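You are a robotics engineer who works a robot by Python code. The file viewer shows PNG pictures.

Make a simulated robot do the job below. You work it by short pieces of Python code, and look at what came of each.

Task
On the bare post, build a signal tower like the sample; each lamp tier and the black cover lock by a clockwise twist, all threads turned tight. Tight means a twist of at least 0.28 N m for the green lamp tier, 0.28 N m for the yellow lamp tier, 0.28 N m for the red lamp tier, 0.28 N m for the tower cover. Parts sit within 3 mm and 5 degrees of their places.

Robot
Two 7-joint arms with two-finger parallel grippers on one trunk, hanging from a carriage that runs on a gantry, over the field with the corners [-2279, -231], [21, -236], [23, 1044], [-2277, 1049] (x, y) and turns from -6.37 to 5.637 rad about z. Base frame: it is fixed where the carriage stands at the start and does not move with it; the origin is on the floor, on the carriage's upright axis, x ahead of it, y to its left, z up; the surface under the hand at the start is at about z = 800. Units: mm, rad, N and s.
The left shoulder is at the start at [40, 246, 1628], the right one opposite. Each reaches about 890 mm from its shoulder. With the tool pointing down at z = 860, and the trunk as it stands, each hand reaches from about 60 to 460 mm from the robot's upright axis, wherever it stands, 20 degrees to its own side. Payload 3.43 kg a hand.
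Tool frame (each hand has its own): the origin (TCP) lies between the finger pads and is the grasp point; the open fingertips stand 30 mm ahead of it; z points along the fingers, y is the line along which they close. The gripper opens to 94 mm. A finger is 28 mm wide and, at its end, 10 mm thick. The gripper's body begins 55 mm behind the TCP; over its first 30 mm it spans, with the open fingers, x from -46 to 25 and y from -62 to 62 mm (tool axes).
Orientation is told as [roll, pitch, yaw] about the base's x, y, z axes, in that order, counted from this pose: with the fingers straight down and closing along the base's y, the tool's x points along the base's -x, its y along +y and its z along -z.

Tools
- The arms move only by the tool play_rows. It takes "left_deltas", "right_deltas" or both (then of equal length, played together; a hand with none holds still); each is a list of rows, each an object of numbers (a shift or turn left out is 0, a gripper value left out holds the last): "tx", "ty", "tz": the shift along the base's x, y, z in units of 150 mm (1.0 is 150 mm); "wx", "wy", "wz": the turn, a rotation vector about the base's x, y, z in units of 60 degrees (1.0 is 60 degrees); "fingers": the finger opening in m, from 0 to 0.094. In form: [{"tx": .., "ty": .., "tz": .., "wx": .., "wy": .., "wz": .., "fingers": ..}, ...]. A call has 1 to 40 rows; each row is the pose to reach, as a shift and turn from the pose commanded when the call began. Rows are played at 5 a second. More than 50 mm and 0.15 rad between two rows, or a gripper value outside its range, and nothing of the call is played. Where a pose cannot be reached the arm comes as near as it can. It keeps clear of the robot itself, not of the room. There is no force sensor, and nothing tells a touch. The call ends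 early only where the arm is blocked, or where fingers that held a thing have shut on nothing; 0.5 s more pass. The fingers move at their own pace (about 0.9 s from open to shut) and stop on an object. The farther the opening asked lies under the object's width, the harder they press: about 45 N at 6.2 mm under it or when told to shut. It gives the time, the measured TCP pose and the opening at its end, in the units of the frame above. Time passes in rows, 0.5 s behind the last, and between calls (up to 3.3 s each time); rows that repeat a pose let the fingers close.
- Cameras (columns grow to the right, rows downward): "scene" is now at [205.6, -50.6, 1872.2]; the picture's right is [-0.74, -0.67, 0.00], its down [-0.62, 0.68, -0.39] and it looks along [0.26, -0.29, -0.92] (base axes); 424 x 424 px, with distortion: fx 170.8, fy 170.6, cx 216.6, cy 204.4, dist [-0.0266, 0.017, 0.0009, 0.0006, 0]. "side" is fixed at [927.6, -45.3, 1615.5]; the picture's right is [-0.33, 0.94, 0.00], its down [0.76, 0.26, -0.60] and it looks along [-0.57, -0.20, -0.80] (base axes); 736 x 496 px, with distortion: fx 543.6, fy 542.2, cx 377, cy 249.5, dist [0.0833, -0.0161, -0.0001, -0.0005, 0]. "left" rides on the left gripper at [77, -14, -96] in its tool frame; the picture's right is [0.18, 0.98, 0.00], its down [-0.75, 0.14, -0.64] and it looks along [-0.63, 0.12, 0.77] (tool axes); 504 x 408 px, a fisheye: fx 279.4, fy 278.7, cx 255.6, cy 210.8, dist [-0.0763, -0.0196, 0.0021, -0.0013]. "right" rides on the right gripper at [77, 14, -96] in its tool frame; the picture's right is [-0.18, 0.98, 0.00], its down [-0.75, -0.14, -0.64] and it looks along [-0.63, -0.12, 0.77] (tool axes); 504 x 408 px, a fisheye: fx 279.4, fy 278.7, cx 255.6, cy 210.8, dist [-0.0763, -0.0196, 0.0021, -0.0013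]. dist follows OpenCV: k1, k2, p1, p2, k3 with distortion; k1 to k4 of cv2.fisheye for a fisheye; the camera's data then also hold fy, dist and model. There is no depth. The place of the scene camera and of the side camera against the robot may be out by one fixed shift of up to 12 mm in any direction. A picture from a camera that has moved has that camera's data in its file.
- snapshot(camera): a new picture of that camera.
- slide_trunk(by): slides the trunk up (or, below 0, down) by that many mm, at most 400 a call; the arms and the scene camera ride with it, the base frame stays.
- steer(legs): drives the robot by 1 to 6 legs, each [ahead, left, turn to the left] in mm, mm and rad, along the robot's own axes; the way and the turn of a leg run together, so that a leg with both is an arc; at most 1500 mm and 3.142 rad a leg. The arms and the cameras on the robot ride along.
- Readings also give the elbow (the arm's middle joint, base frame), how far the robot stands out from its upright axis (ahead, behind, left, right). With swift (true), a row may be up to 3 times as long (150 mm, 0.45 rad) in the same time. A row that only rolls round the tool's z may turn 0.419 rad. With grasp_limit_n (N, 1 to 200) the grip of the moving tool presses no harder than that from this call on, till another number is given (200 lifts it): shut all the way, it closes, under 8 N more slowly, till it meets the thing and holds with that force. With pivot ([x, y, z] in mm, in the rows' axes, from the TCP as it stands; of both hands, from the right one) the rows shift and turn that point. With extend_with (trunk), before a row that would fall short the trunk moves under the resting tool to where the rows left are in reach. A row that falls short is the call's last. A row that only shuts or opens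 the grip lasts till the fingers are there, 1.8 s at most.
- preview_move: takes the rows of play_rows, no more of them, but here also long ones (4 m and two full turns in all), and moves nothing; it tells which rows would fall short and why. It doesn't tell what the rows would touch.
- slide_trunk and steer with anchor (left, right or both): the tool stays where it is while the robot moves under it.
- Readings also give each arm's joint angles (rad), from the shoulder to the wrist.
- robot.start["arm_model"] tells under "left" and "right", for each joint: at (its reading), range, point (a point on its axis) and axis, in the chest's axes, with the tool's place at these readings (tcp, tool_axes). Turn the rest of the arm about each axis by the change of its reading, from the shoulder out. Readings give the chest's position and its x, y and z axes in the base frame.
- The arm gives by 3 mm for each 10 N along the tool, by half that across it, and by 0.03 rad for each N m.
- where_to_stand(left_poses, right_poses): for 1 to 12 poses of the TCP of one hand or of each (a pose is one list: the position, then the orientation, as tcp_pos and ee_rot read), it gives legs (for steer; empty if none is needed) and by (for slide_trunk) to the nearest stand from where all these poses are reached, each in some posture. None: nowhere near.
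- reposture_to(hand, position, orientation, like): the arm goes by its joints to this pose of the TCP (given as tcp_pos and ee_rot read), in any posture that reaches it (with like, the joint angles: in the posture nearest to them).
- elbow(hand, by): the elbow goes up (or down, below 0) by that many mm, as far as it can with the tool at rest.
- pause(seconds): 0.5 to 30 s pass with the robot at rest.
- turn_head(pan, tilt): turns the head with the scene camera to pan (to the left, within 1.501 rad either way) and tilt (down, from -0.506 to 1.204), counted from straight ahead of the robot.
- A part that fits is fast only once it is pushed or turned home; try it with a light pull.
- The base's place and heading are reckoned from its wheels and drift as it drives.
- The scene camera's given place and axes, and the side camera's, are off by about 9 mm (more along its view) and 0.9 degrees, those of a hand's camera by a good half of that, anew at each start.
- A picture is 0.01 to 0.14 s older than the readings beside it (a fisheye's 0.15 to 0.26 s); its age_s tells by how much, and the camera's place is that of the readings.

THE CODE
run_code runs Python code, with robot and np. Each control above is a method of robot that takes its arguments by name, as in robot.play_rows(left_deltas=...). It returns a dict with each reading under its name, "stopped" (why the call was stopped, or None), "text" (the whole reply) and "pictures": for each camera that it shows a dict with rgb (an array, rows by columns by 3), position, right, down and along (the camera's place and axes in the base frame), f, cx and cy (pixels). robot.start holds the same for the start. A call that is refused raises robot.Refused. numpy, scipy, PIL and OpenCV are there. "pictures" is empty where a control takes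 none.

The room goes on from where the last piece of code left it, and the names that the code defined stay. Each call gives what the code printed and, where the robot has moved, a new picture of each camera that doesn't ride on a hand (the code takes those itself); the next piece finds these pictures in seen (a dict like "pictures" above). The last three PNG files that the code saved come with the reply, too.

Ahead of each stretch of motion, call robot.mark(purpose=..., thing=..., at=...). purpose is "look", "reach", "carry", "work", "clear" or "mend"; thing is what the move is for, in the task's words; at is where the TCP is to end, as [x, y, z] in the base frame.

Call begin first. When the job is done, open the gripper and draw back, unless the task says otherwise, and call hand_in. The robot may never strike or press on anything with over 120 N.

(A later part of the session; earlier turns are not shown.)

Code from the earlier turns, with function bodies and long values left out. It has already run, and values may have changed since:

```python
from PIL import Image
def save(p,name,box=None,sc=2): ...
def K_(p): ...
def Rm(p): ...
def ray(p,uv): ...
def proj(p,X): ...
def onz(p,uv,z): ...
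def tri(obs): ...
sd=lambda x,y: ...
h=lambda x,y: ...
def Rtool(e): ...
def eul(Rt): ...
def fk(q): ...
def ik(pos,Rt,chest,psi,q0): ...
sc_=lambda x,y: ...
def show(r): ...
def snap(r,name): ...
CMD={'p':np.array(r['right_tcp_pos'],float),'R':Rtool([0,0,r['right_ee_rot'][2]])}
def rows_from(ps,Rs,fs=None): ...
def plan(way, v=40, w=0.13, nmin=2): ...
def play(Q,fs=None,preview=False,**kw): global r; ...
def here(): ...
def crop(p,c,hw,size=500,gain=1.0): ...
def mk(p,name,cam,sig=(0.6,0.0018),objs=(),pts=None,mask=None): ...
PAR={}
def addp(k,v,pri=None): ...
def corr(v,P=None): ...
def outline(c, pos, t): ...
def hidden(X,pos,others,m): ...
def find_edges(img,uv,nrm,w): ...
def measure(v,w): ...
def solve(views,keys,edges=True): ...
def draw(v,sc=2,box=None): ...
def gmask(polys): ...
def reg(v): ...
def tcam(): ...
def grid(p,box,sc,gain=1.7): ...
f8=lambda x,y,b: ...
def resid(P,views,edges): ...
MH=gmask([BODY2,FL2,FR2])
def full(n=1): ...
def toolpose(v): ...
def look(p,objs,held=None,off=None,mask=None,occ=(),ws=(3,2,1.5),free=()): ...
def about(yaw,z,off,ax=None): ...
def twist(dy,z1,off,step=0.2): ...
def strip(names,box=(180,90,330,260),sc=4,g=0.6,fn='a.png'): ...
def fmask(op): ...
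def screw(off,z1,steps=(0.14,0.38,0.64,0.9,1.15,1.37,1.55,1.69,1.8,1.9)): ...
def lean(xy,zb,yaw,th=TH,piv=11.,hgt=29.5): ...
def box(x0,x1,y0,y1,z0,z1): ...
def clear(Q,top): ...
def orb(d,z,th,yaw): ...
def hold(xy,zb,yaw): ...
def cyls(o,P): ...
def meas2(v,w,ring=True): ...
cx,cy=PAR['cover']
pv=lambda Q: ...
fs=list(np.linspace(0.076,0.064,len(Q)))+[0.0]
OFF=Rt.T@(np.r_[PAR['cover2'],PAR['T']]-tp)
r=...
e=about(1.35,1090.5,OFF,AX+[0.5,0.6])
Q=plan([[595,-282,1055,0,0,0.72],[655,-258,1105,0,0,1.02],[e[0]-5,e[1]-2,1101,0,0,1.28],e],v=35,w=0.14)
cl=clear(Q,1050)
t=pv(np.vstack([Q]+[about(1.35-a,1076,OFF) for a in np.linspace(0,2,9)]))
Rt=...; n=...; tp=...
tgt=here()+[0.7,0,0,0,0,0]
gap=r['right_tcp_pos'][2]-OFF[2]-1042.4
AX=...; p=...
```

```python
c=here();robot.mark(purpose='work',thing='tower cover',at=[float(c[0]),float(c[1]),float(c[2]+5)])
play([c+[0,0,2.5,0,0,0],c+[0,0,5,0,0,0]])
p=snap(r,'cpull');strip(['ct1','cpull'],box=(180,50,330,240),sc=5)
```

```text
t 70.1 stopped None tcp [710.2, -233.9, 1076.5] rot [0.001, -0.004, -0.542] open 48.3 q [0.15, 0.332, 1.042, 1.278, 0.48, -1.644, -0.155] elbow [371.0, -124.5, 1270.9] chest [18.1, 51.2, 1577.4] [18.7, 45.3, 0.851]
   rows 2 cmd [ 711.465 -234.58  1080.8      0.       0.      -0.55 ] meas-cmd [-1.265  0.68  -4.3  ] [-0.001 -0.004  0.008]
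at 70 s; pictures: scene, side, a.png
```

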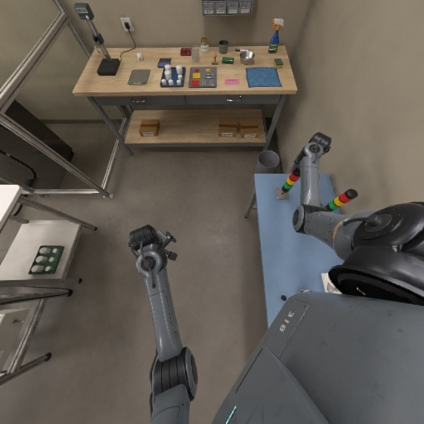

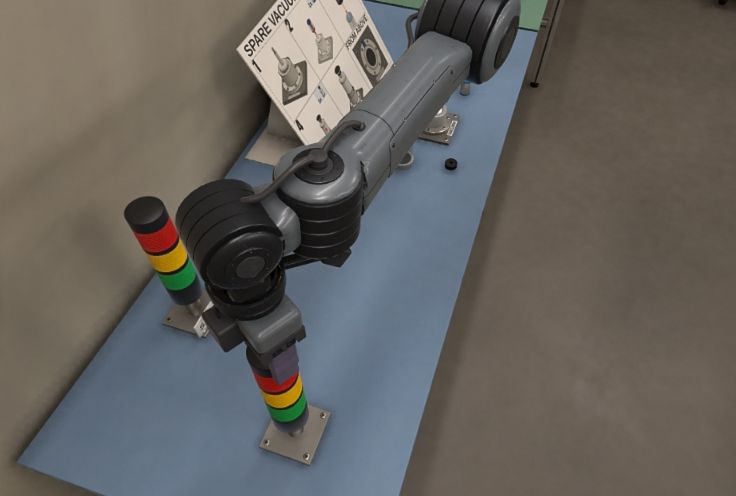

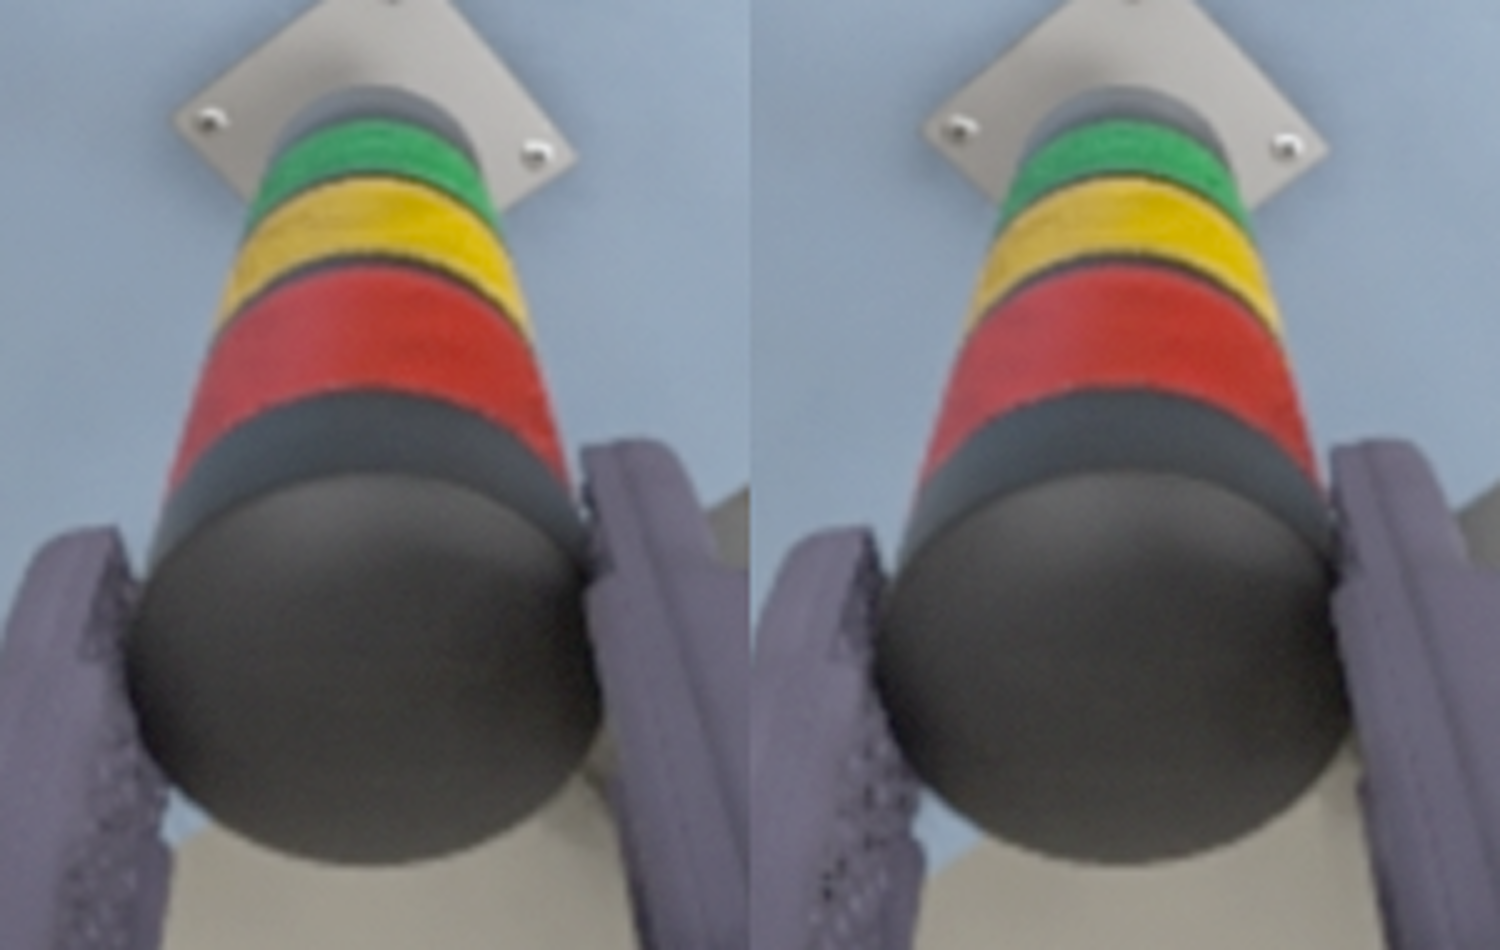

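```python
c=here();Q=[[710.8,-234.2,z,0,0,c[5]-a] for z,a in ((1078,0.03),(1077,0.12),(1077,0.22),(1077,0.28))]
print(pv(Q))
robot.mark(purpose='work',thing='tower cover',at=[710.8,-234.2,1077])
play(Q,0.0,grasp_limit_n=36)
p=snap(r,'ct2');strip(['cpull','ct2'],box=(180,50,330,240),sc=5)
```

```text
every row is in reach
t 71.2 stopped None tcp [710.8, -234.0, 1075.7] rot [0.003, -0.003, -0.812] open 49.1 q [0.157, 0.34, 1.016, 1.262, 0.606, -1.642, 0.01] elbow [379.0, -125.1, 1275.8] chest [18.4, 51.1, 1577.6] [18.7, 45.4, 0.851]
   rows 4 cmd [ 710.8  -234.2  1077.      0.      0.     -0.83] meas-cmd [ 0.   0.2 -1.3] [-0.    -0.004  0.018]
at 71 s; pictures: scene, side, a.png
```

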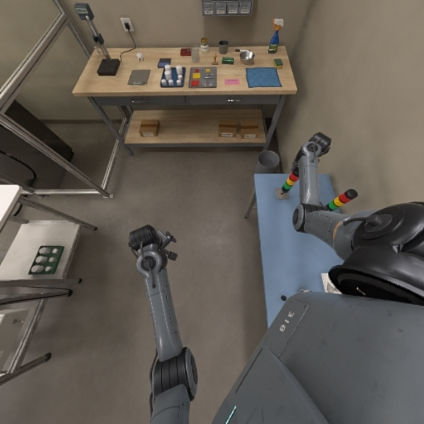

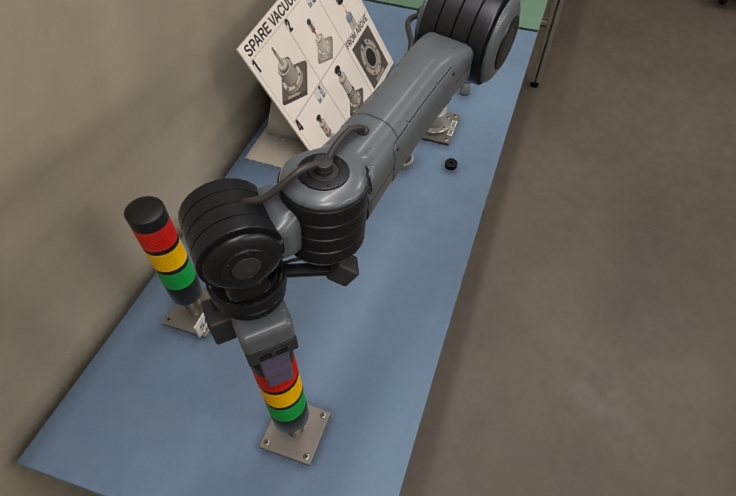

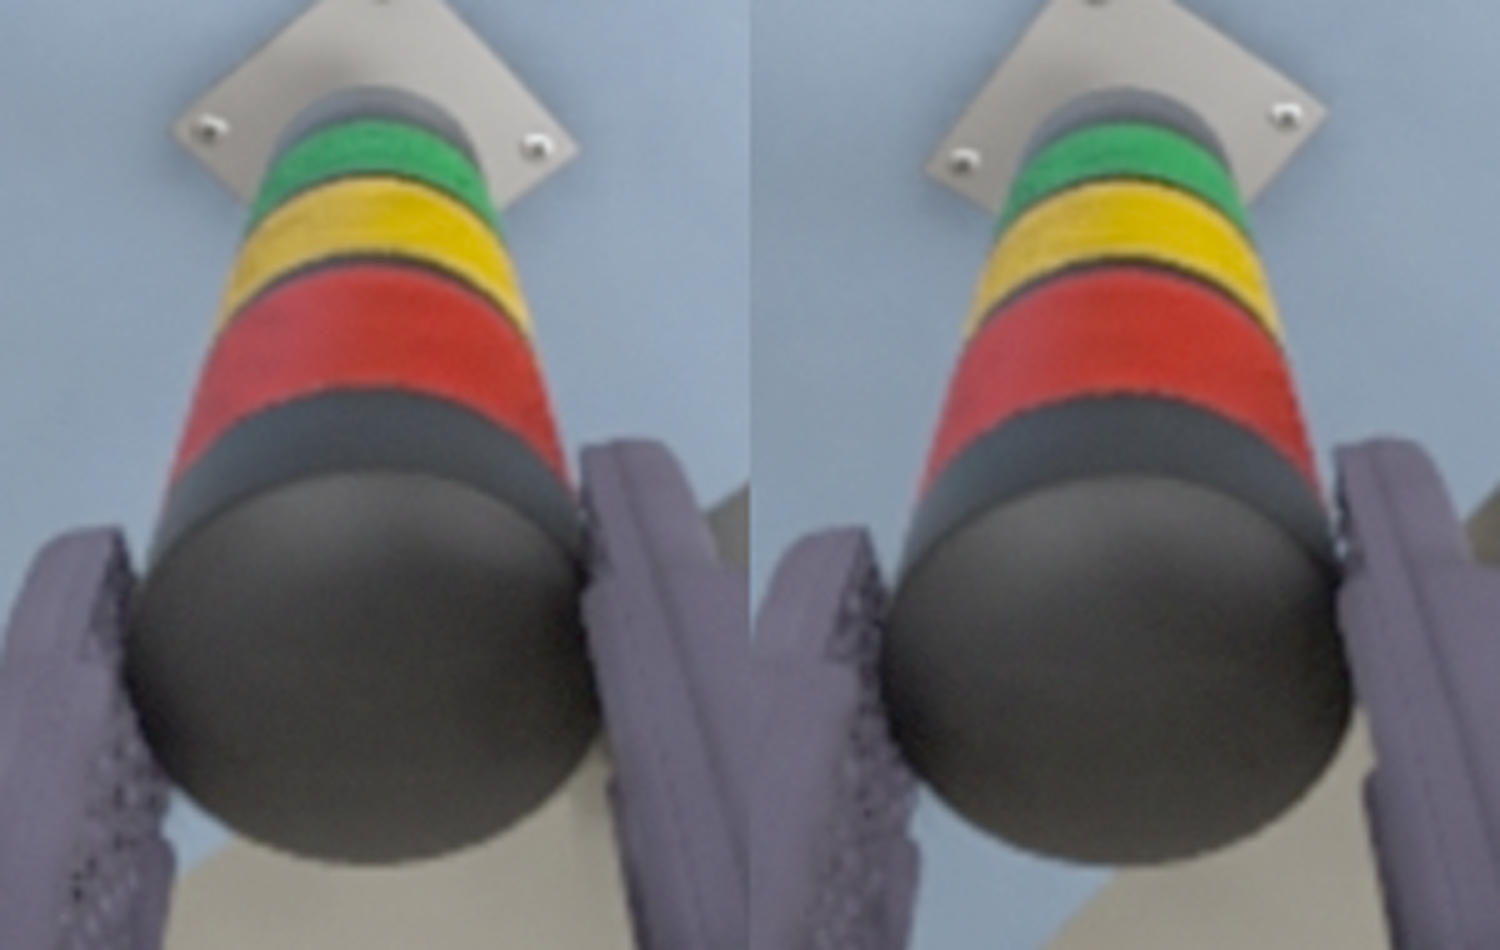

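```python
robot.mark(purpose='clear',thing='tower cover',at=[590,-103,1095])
yb=r['right_ee_rot'][2]
play([here()],0.085);print('spring-back',yb-r['right_ee_rot'][2])
Q=plan([[590,-103,1085,0,-0.15,-0.83]],v=40);t=pv(Q);print(t,clear(Q,1066).min(0))
if 'every row' in t: play(np.vstack([Q]),0.094)
S8=robot.snapshot(camera='side')['pictures']['side'];save(S8,'a.png',(100,180,420,480),4)
save(snap(r,'end'),'b.png')
# heights of the same edges on both towers
_cy2=cyls
def cyls(o,P):
    if o.startswith('chk'):
        x,y=P[o[:4]+'xy'];z=P[o[:4]+'z'];R_=P['R'][0];return [(x,y,R_,z[i],z[i+1]) for i in range(5)]
    return _cy2(o,P)
zp,H,hb=PAR['zp'][0],PAR['H'][0],PAR['hb'][0]
for k,xy in (('chkA',PAR['post']),('chkB',PAR['sample'])):
    addp(k+'xy',xy,0.5);addp(k+'z',[861,zp+hb,zp+H+hb,zp+2*H+hb,zp+3*H,zp+3*H+19],10)
    n=mk(S8,'S8','side',None,[k])
    for w in (1.5,1.2,1.2): measure(n,w);solve([n],[k+'xy',k+'z'])
    print(k,PAR[k+'xy'],PAR[k+'z'],np.diff(PAR[k+'z']))
```

```text
t 72.1 stopped None tcp [710.8, -234.5, 1075.8] rot [0.0, 0.001, -0.832] open 84.9 q [0.157, 0.344, 1.014, 1.257, 0.614, -1.644, 0.024] elbow [375.0, -123.3, 1275.0] chest [18.4, 50.9, 1577.5] [18.7, 45.3, 0.851]
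   rows 1 cmd [ 710.8  -234.2  1077.      0.      0.     -0.83] meas-cmd [ 0.  -0.3 -1.2] [ 0.001  0.001 -0.002]
spring-back 0.019999999999999907
every row is in reach [ 14. 193.]
t 73.8 stopped None tcp [589.9, -102.7, 1083.6] rot [0.002, -0.151, -0.826] open 94.1 q [-0.237, 0.141, 0.483, 1.843, 0.916, -1.688, 0.328] elbow [240.9, -162.4, 1248.1] chest [18.5, 51.0, 1577.5] [18.7, 45.3, 0.851]
   rows 6 cmd [ 590.   -103.   1085.      0.     -0.15   -0.83] meas-cmd [-0.1  0.3 -1.4] [ 0.001 -0.002  0.004]
chkA [ 711.056 -235.133] [ 861.596  905.821  953.877  994.405 1042.779 1061.816] [44.225 48.056 40.528 48.374 19.037]
chkB [ 580.372 -474.274] [ 861.399  905.528  953.568 1001.68  1041.311 1060.438] [44.129 48.041 48.112 39.631 19.128]
at 74 s; pictures: scene, side, a.png, b.png
```

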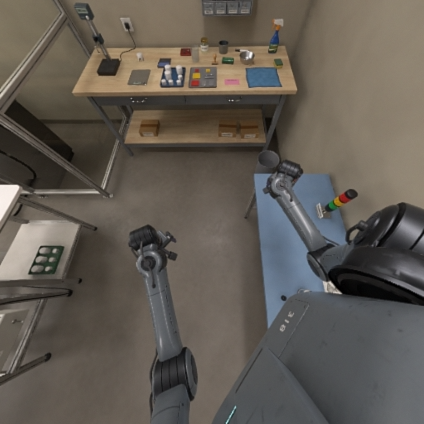

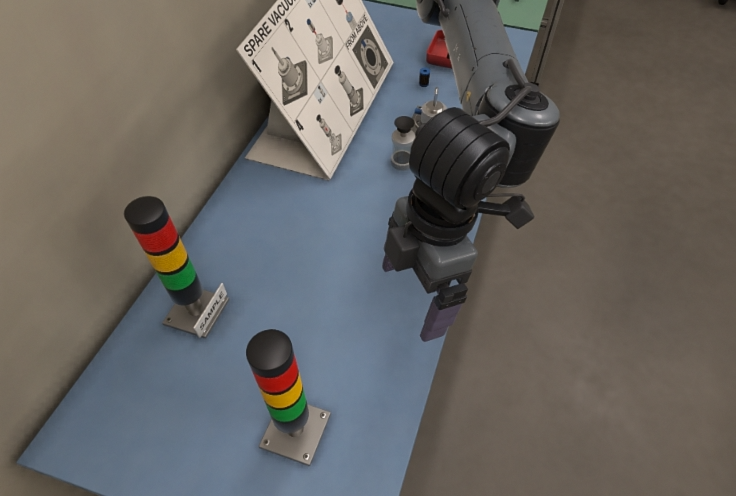

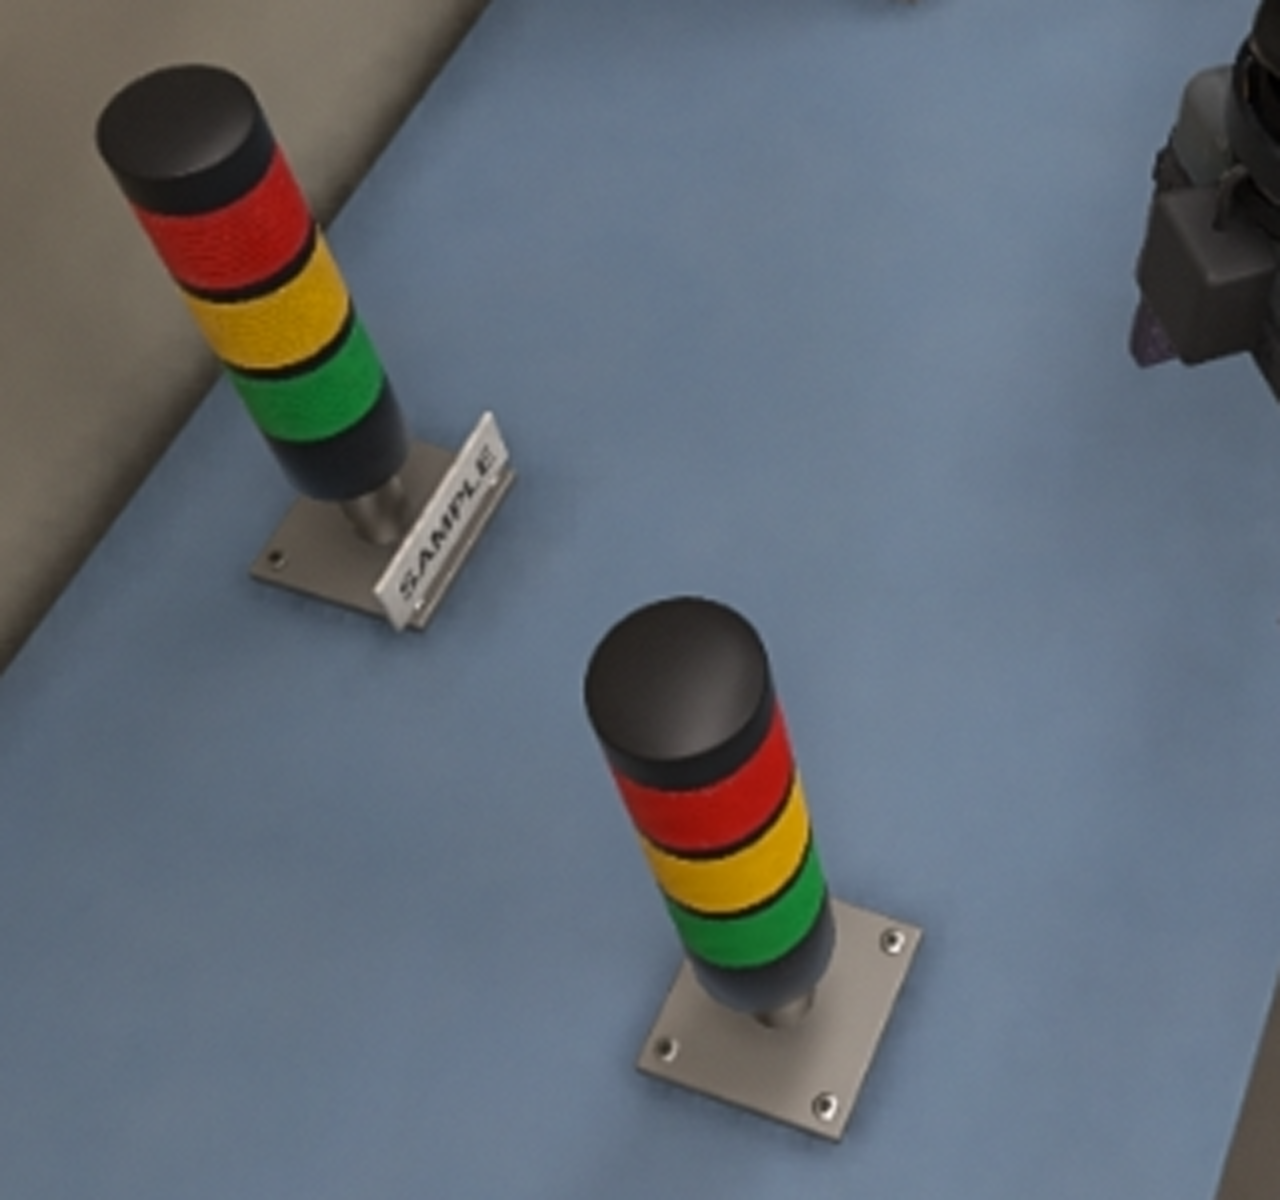

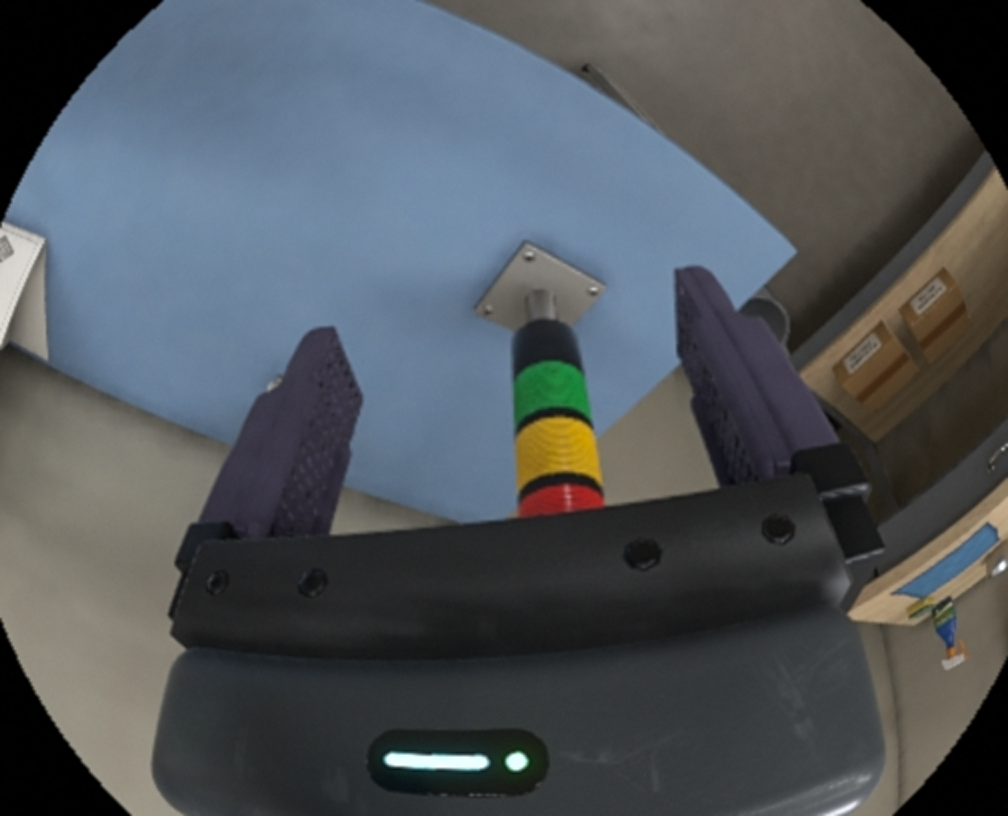

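Request:
hand_in()

```text
Handed in.
```

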